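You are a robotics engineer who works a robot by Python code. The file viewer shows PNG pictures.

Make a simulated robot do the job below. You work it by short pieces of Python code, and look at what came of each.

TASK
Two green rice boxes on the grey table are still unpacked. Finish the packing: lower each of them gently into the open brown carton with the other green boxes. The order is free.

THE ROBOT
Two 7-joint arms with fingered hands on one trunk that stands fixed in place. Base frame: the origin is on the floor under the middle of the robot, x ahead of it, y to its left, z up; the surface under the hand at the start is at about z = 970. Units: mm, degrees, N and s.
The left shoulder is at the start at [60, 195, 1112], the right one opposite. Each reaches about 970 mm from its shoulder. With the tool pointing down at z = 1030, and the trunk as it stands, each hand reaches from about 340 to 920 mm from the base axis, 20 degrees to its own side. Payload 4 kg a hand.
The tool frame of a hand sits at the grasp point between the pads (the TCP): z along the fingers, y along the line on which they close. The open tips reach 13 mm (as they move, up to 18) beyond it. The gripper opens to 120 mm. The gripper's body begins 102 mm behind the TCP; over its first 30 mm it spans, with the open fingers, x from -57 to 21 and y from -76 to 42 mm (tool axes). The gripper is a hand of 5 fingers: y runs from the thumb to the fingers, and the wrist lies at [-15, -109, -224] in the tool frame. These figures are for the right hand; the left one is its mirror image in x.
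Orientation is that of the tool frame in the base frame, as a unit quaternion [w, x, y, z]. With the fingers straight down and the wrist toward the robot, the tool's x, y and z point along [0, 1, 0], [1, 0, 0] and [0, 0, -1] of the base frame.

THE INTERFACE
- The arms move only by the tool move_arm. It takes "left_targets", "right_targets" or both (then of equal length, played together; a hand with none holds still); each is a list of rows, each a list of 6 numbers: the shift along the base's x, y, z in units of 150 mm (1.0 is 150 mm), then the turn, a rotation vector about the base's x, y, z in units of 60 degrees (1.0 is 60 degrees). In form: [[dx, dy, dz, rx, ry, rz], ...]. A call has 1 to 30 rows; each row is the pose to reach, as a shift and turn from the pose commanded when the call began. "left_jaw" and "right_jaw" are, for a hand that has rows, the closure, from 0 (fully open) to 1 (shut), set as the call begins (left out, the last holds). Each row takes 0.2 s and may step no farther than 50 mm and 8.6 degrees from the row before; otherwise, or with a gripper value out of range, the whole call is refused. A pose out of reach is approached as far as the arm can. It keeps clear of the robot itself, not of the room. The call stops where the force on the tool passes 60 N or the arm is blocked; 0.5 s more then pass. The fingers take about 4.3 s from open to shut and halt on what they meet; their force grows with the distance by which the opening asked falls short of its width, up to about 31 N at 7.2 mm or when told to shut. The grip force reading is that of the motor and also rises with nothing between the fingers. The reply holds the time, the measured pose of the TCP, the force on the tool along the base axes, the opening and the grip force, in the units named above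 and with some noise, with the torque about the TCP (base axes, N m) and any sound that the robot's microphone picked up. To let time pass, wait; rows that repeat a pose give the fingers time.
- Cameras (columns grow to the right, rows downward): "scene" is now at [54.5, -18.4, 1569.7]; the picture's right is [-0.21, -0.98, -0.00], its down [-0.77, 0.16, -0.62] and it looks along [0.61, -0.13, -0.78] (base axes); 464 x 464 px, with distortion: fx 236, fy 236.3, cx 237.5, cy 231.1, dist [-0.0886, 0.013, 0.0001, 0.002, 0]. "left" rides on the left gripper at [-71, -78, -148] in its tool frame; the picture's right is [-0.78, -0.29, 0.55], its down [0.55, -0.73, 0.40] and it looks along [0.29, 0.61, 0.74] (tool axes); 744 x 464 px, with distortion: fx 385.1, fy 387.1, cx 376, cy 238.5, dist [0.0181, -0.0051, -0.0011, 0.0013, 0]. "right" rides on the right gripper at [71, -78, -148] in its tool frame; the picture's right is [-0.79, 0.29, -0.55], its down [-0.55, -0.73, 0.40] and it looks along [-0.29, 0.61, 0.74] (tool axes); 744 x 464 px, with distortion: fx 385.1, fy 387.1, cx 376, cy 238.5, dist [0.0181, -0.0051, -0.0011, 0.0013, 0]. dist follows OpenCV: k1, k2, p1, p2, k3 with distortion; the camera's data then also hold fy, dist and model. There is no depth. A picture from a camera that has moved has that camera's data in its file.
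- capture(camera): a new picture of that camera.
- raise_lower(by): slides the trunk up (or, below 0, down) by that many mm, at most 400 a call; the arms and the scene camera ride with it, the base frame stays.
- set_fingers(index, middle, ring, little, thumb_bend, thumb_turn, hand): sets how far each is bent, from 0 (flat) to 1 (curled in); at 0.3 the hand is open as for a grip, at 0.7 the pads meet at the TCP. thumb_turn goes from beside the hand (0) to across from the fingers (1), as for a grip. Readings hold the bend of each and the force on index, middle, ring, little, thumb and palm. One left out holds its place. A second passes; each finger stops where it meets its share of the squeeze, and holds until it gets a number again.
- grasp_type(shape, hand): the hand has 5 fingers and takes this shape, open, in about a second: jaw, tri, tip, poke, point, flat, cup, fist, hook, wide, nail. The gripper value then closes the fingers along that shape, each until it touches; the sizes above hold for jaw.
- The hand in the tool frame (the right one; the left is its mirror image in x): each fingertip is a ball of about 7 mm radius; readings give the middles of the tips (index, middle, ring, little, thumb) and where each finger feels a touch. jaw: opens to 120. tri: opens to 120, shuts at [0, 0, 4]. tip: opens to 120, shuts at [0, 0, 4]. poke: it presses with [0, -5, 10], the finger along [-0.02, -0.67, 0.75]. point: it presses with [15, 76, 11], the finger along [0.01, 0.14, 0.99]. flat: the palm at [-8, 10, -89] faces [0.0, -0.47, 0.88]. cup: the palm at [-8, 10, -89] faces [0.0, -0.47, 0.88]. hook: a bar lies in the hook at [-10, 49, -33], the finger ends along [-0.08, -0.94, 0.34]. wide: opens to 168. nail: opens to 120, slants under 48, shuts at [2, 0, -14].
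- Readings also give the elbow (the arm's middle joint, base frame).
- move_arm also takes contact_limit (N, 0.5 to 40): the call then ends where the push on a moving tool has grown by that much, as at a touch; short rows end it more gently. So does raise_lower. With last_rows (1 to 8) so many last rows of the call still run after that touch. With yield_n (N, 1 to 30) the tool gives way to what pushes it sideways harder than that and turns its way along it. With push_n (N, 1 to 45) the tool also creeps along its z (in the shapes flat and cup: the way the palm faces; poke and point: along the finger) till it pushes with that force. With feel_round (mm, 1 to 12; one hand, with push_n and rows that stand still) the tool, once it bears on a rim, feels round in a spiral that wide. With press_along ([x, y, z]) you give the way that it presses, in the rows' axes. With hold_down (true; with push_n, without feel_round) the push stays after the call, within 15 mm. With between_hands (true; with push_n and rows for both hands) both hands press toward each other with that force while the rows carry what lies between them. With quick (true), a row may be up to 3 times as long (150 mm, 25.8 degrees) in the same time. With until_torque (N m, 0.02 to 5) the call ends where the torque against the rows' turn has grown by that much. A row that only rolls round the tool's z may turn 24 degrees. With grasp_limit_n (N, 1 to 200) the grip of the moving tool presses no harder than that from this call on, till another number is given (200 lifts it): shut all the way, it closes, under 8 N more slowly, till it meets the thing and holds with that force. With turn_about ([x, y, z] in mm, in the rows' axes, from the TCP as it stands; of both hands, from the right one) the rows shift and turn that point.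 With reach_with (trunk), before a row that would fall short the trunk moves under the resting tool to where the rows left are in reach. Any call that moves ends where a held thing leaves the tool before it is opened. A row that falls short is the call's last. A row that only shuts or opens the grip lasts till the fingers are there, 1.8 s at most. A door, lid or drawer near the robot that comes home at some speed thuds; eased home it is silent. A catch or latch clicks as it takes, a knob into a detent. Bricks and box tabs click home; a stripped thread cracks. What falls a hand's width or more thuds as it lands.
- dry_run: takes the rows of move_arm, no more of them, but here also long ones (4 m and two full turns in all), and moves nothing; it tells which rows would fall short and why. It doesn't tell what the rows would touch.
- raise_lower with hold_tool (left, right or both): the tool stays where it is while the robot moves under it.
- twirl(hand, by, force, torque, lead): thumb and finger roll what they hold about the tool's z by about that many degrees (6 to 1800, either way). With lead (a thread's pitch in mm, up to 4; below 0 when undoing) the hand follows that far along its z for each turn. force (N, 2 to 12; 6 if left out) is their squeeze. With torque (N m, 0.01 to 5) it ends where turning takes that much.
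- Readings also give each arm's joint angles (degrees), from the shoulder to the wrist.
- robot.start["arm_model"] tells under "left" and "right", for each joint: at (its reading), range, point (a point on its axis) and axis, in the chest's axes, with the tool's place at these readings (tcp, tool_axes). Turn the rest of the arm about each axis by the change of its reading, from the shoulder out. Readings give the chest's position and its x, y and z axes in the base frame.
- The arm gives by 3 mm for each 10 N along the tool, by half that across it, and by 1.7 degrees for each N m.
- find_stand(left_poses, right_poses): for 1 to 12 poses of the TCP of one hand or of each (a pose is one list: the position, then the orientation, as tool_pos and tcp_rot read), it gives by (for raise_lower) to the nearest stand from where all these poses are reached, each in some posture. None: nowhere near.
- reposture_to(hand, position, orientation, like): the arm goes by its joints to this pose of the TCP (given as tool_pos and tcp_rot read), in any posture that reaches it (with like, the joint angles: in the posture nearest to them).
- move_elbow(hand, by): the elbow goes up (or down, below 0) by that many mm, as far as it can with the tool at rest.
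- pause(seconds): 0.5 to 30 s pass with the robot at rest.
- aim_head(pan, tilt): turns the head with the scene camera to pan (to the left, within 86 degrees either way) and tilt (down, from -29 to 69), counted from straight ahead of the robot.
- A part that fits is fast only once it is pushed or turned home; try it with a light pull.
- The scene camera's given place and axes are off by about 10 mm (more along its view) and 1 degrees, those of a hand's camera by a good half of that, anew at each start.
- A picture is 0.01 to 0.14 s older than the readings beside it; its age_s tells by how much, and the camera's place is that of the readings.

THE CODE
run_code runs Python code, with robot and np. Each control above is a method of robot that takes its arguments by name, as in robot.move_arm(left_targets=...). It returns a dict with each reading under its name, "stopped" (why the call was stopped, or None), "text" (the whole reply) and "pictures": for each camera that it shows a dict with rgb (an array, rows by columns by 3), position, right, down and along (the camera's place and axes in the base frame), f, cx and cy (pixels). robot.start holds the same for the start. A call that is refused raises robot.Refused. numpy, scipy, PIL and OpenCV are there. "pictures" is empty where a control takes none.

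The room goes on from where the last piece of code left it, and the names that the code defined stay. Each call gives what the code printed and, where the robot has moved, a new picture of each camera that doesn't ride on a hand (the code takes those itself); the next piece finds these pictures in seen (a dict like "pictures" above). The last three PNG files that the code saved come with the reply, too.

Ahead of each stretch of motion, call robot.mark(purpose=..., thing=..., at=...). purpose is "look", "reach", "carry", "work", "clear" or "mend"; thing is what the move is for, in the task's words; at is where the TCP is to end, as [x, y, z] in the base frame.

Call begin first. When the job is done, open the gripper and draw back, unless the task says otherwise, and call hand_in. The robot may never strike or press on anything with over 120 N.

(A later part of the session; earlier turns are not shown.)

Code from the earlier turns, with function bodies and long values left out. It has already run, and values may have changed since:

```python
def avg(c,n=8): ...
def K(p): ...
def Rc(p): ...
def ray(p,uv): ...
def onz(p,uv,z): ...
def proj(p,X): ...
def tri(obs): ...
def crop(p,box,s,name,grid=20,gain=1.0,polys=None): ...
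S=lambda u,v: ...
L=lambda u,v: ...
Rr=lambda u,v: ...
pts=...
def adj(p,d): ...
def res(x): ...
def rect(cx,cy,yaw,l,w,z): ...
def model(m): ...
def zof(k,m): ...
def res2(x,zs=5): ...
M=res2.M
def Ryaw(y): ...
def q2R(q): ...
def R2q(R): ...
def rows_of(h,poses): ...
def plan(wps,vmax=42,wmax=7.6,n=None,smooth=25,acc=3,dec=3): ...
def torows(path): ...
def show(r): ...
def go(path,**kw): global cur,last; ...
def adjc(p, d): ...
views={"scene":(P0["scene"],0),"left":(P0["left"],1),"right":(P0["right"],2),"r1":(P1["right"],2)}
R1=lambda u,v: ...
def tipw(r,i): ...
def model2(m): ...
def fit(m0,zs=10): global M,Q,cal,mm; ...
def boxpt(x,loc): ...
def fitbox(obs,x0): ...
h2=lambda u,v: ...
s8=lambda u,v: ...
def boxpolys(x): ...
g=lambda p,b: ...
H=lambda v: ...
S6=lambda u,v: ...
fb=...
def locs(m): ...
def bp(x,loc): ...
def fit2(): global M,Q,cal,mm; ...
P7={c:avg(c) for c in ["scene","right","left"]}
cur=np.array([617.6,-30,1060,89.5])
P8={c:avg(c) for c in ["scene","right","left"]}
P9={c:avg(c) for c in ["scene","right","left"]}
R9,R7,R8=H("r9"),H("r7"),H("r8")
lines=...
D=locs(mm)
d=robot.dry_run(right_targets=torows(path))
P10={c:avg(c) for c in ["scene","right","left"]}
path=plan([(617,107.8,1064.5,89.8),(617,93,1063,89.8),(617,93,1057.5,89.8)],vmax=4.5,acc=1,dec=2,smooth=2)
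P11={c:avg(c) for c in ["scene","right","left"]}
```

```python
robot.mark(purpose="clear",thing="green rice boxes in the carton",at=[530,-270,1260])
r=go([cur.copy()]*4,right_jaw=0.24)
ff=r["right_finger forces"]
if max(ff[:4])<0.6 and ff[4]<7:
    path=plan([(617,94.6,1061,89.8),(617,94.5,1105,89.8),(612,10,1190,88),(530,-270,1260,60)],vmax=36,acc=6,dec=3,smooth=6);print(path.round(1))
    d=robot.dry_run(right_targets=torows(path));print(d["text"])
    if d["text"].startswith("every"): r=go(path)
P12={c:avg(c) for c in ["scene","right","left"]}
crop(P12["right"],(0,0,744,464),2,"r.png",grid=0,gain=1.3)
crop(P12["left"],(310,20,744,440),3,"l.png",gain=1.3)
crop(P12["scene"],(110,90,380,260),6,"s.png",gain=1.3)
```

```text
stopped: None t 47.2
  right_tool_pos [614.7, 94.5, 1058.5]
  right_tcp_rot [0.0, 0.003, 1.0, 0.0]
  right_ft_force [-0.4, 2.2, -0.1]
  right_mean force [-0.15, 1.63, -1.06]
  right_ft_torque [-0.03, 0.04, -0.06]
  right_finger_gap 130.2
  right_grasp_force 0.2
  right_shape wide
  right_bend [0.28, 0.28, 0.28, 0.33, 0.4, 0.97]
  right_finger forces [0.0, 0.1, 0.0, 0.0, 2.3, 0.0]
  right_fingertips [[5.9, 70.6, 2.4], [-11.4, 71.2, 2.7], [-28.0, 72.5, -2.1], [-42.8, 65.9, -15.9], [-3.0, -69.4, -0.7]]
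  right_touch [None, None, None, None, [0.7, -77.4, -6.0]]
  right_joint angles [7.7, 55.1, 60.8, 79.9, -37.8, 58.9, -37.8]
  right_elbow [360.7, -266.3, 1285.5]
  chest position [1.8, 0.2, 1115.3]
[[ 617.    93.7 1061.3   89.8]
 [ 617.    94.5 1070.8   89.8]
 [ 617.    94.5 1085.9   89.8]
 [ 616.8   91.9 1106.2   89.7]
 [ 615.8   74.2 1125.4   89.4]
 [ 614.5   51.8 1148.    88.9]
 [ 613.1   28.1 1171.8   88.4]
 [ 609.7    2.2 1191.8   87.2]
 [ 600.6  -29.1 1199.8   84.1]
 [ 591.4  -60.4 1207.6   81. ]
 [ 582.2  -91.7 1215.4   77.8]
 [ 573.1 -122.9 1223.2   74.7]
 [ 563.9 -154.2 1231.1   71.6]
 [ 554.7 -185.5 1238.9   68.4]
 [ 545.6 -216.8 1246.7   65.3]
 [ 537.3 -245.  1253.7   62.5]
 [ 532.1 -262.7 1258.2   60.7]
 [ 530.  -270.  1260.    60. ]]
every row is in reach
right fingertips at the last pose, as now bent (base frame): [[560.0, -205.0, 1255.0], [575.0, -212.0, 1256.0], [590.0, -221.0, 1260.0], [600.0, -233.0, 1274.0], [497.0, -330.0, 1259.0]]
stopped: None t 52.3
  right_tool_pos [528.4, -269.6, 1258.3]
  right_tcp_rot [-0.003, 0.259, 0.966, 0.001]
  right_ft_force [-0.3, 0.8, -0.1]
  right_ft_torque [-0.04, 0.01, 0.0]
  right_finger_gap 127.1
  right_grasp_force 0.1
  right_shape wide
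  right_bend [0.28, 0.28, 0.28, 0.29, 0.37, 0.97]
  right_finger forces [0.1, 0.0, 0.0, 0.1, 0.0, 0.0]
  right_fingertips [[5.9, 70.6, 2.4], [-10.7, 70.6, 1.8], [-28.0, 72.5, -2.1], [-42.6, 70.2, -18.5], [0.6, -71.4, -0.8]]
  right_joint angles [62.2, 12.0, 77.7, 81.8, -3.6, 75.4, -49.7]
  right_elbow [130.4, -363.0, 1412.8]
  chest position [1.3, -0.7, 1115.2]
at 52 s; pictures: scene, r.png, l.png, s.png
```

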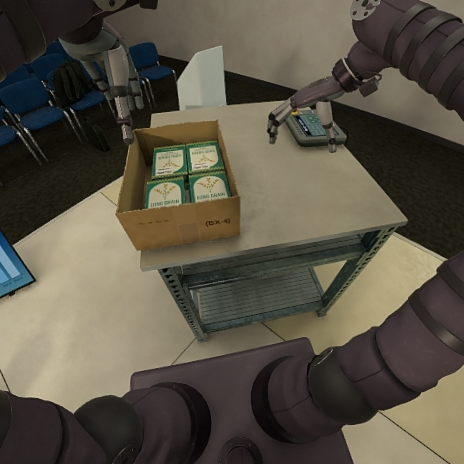

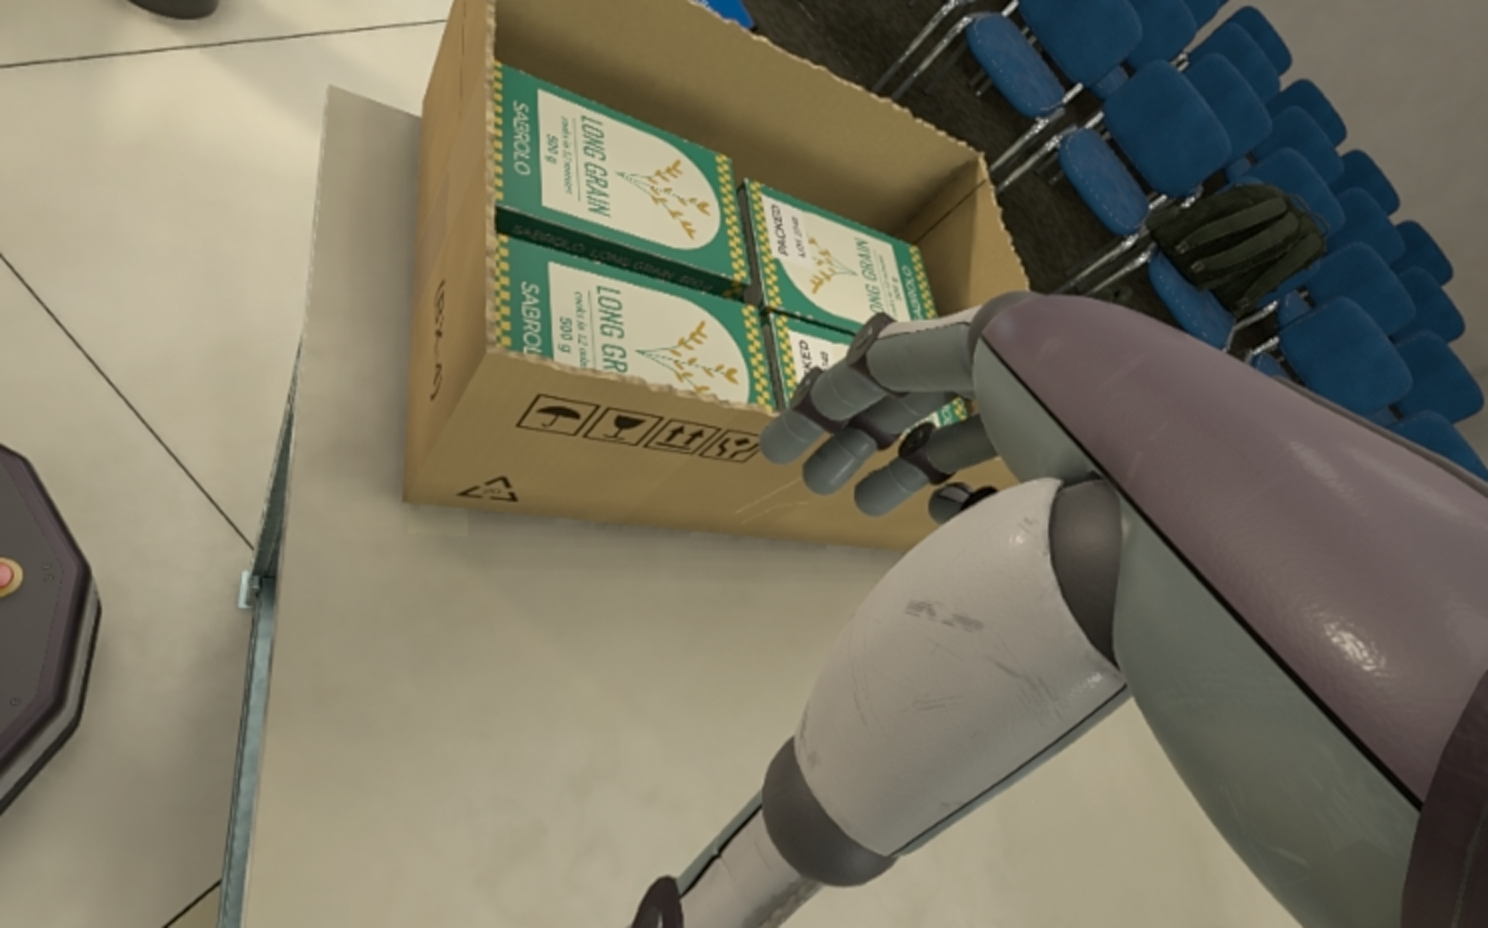

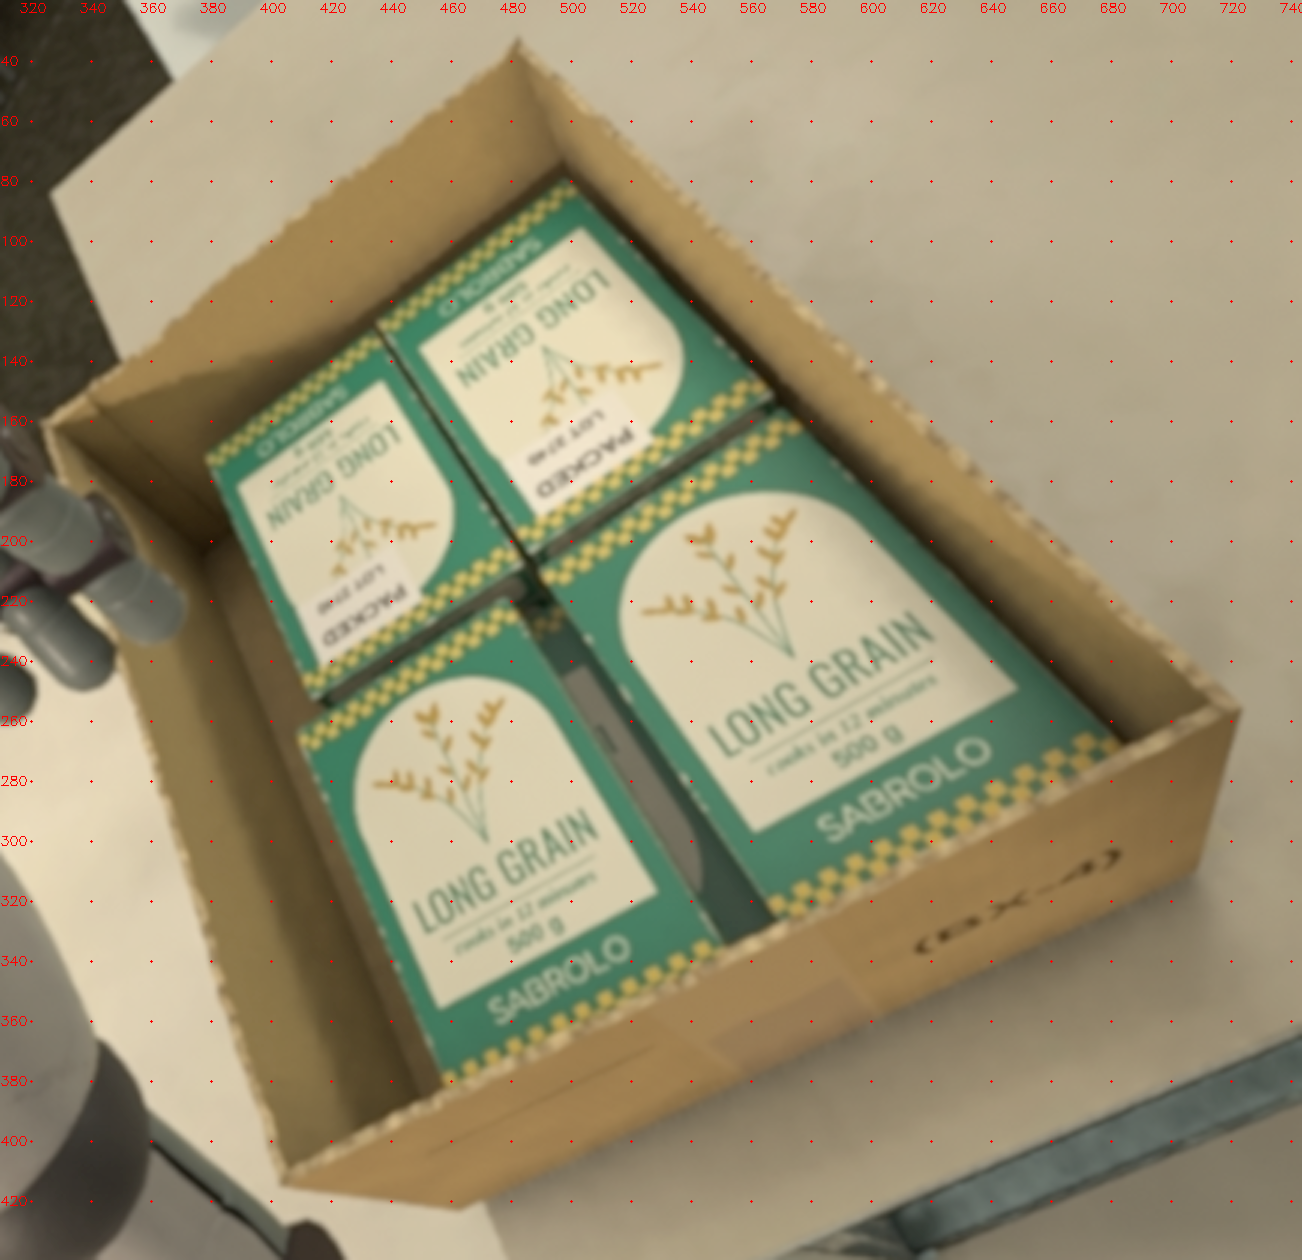

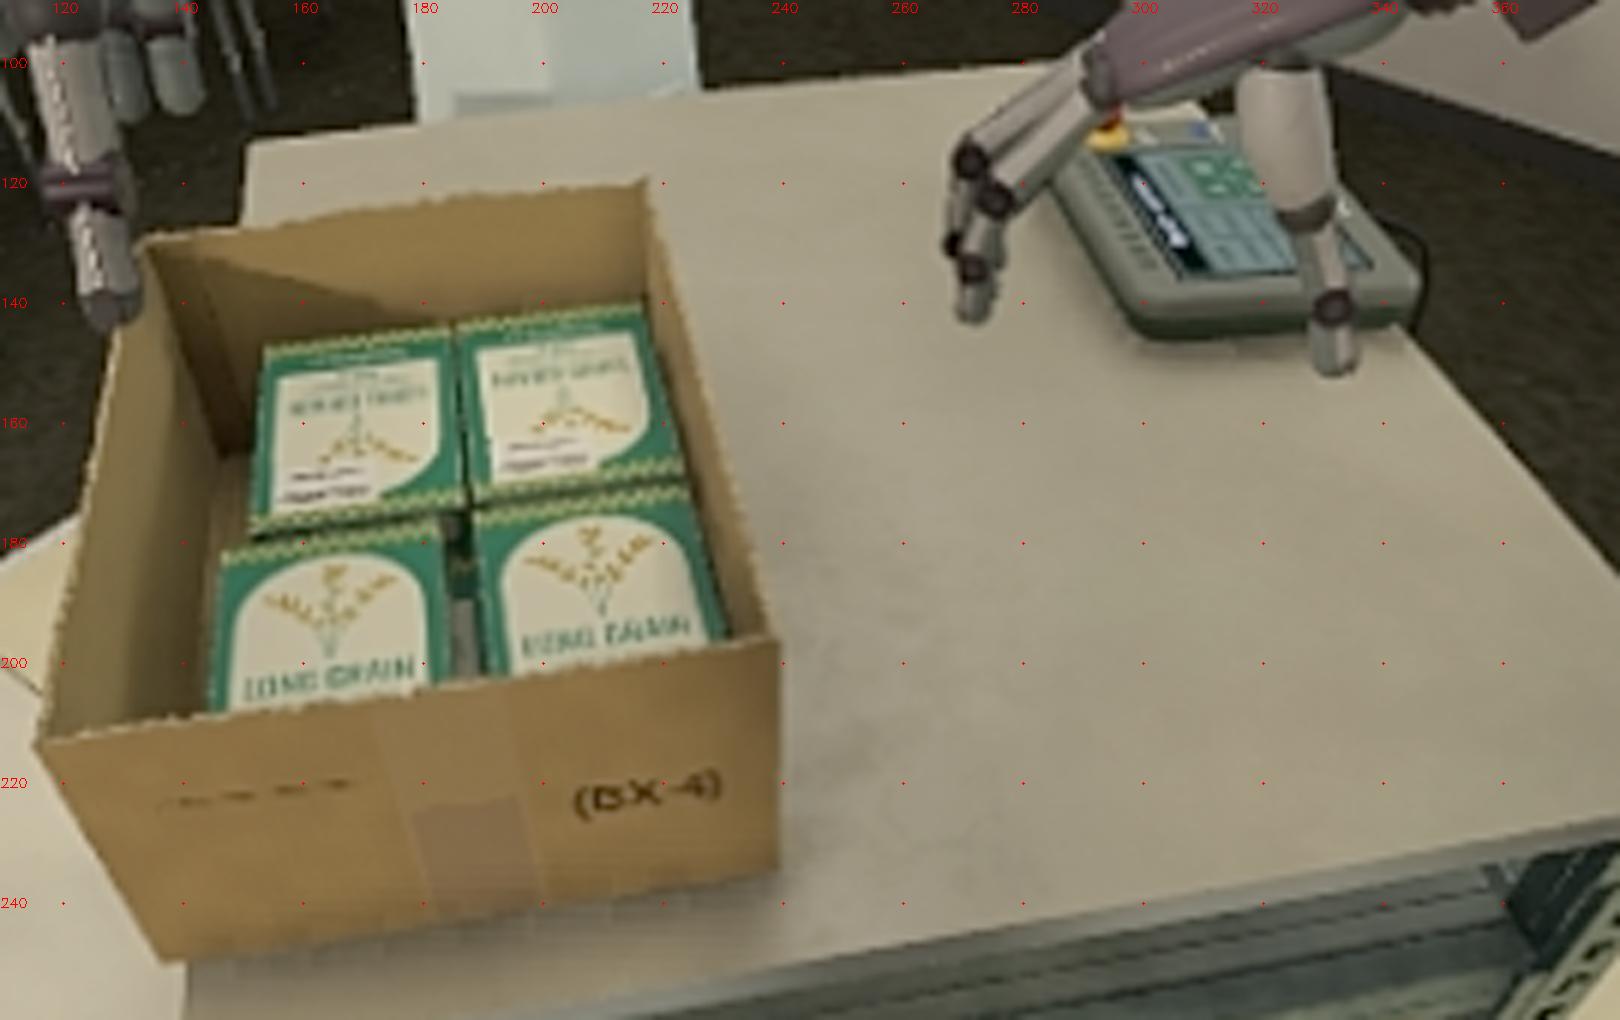

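Request:
hand_in()

```text
Handed in.
```

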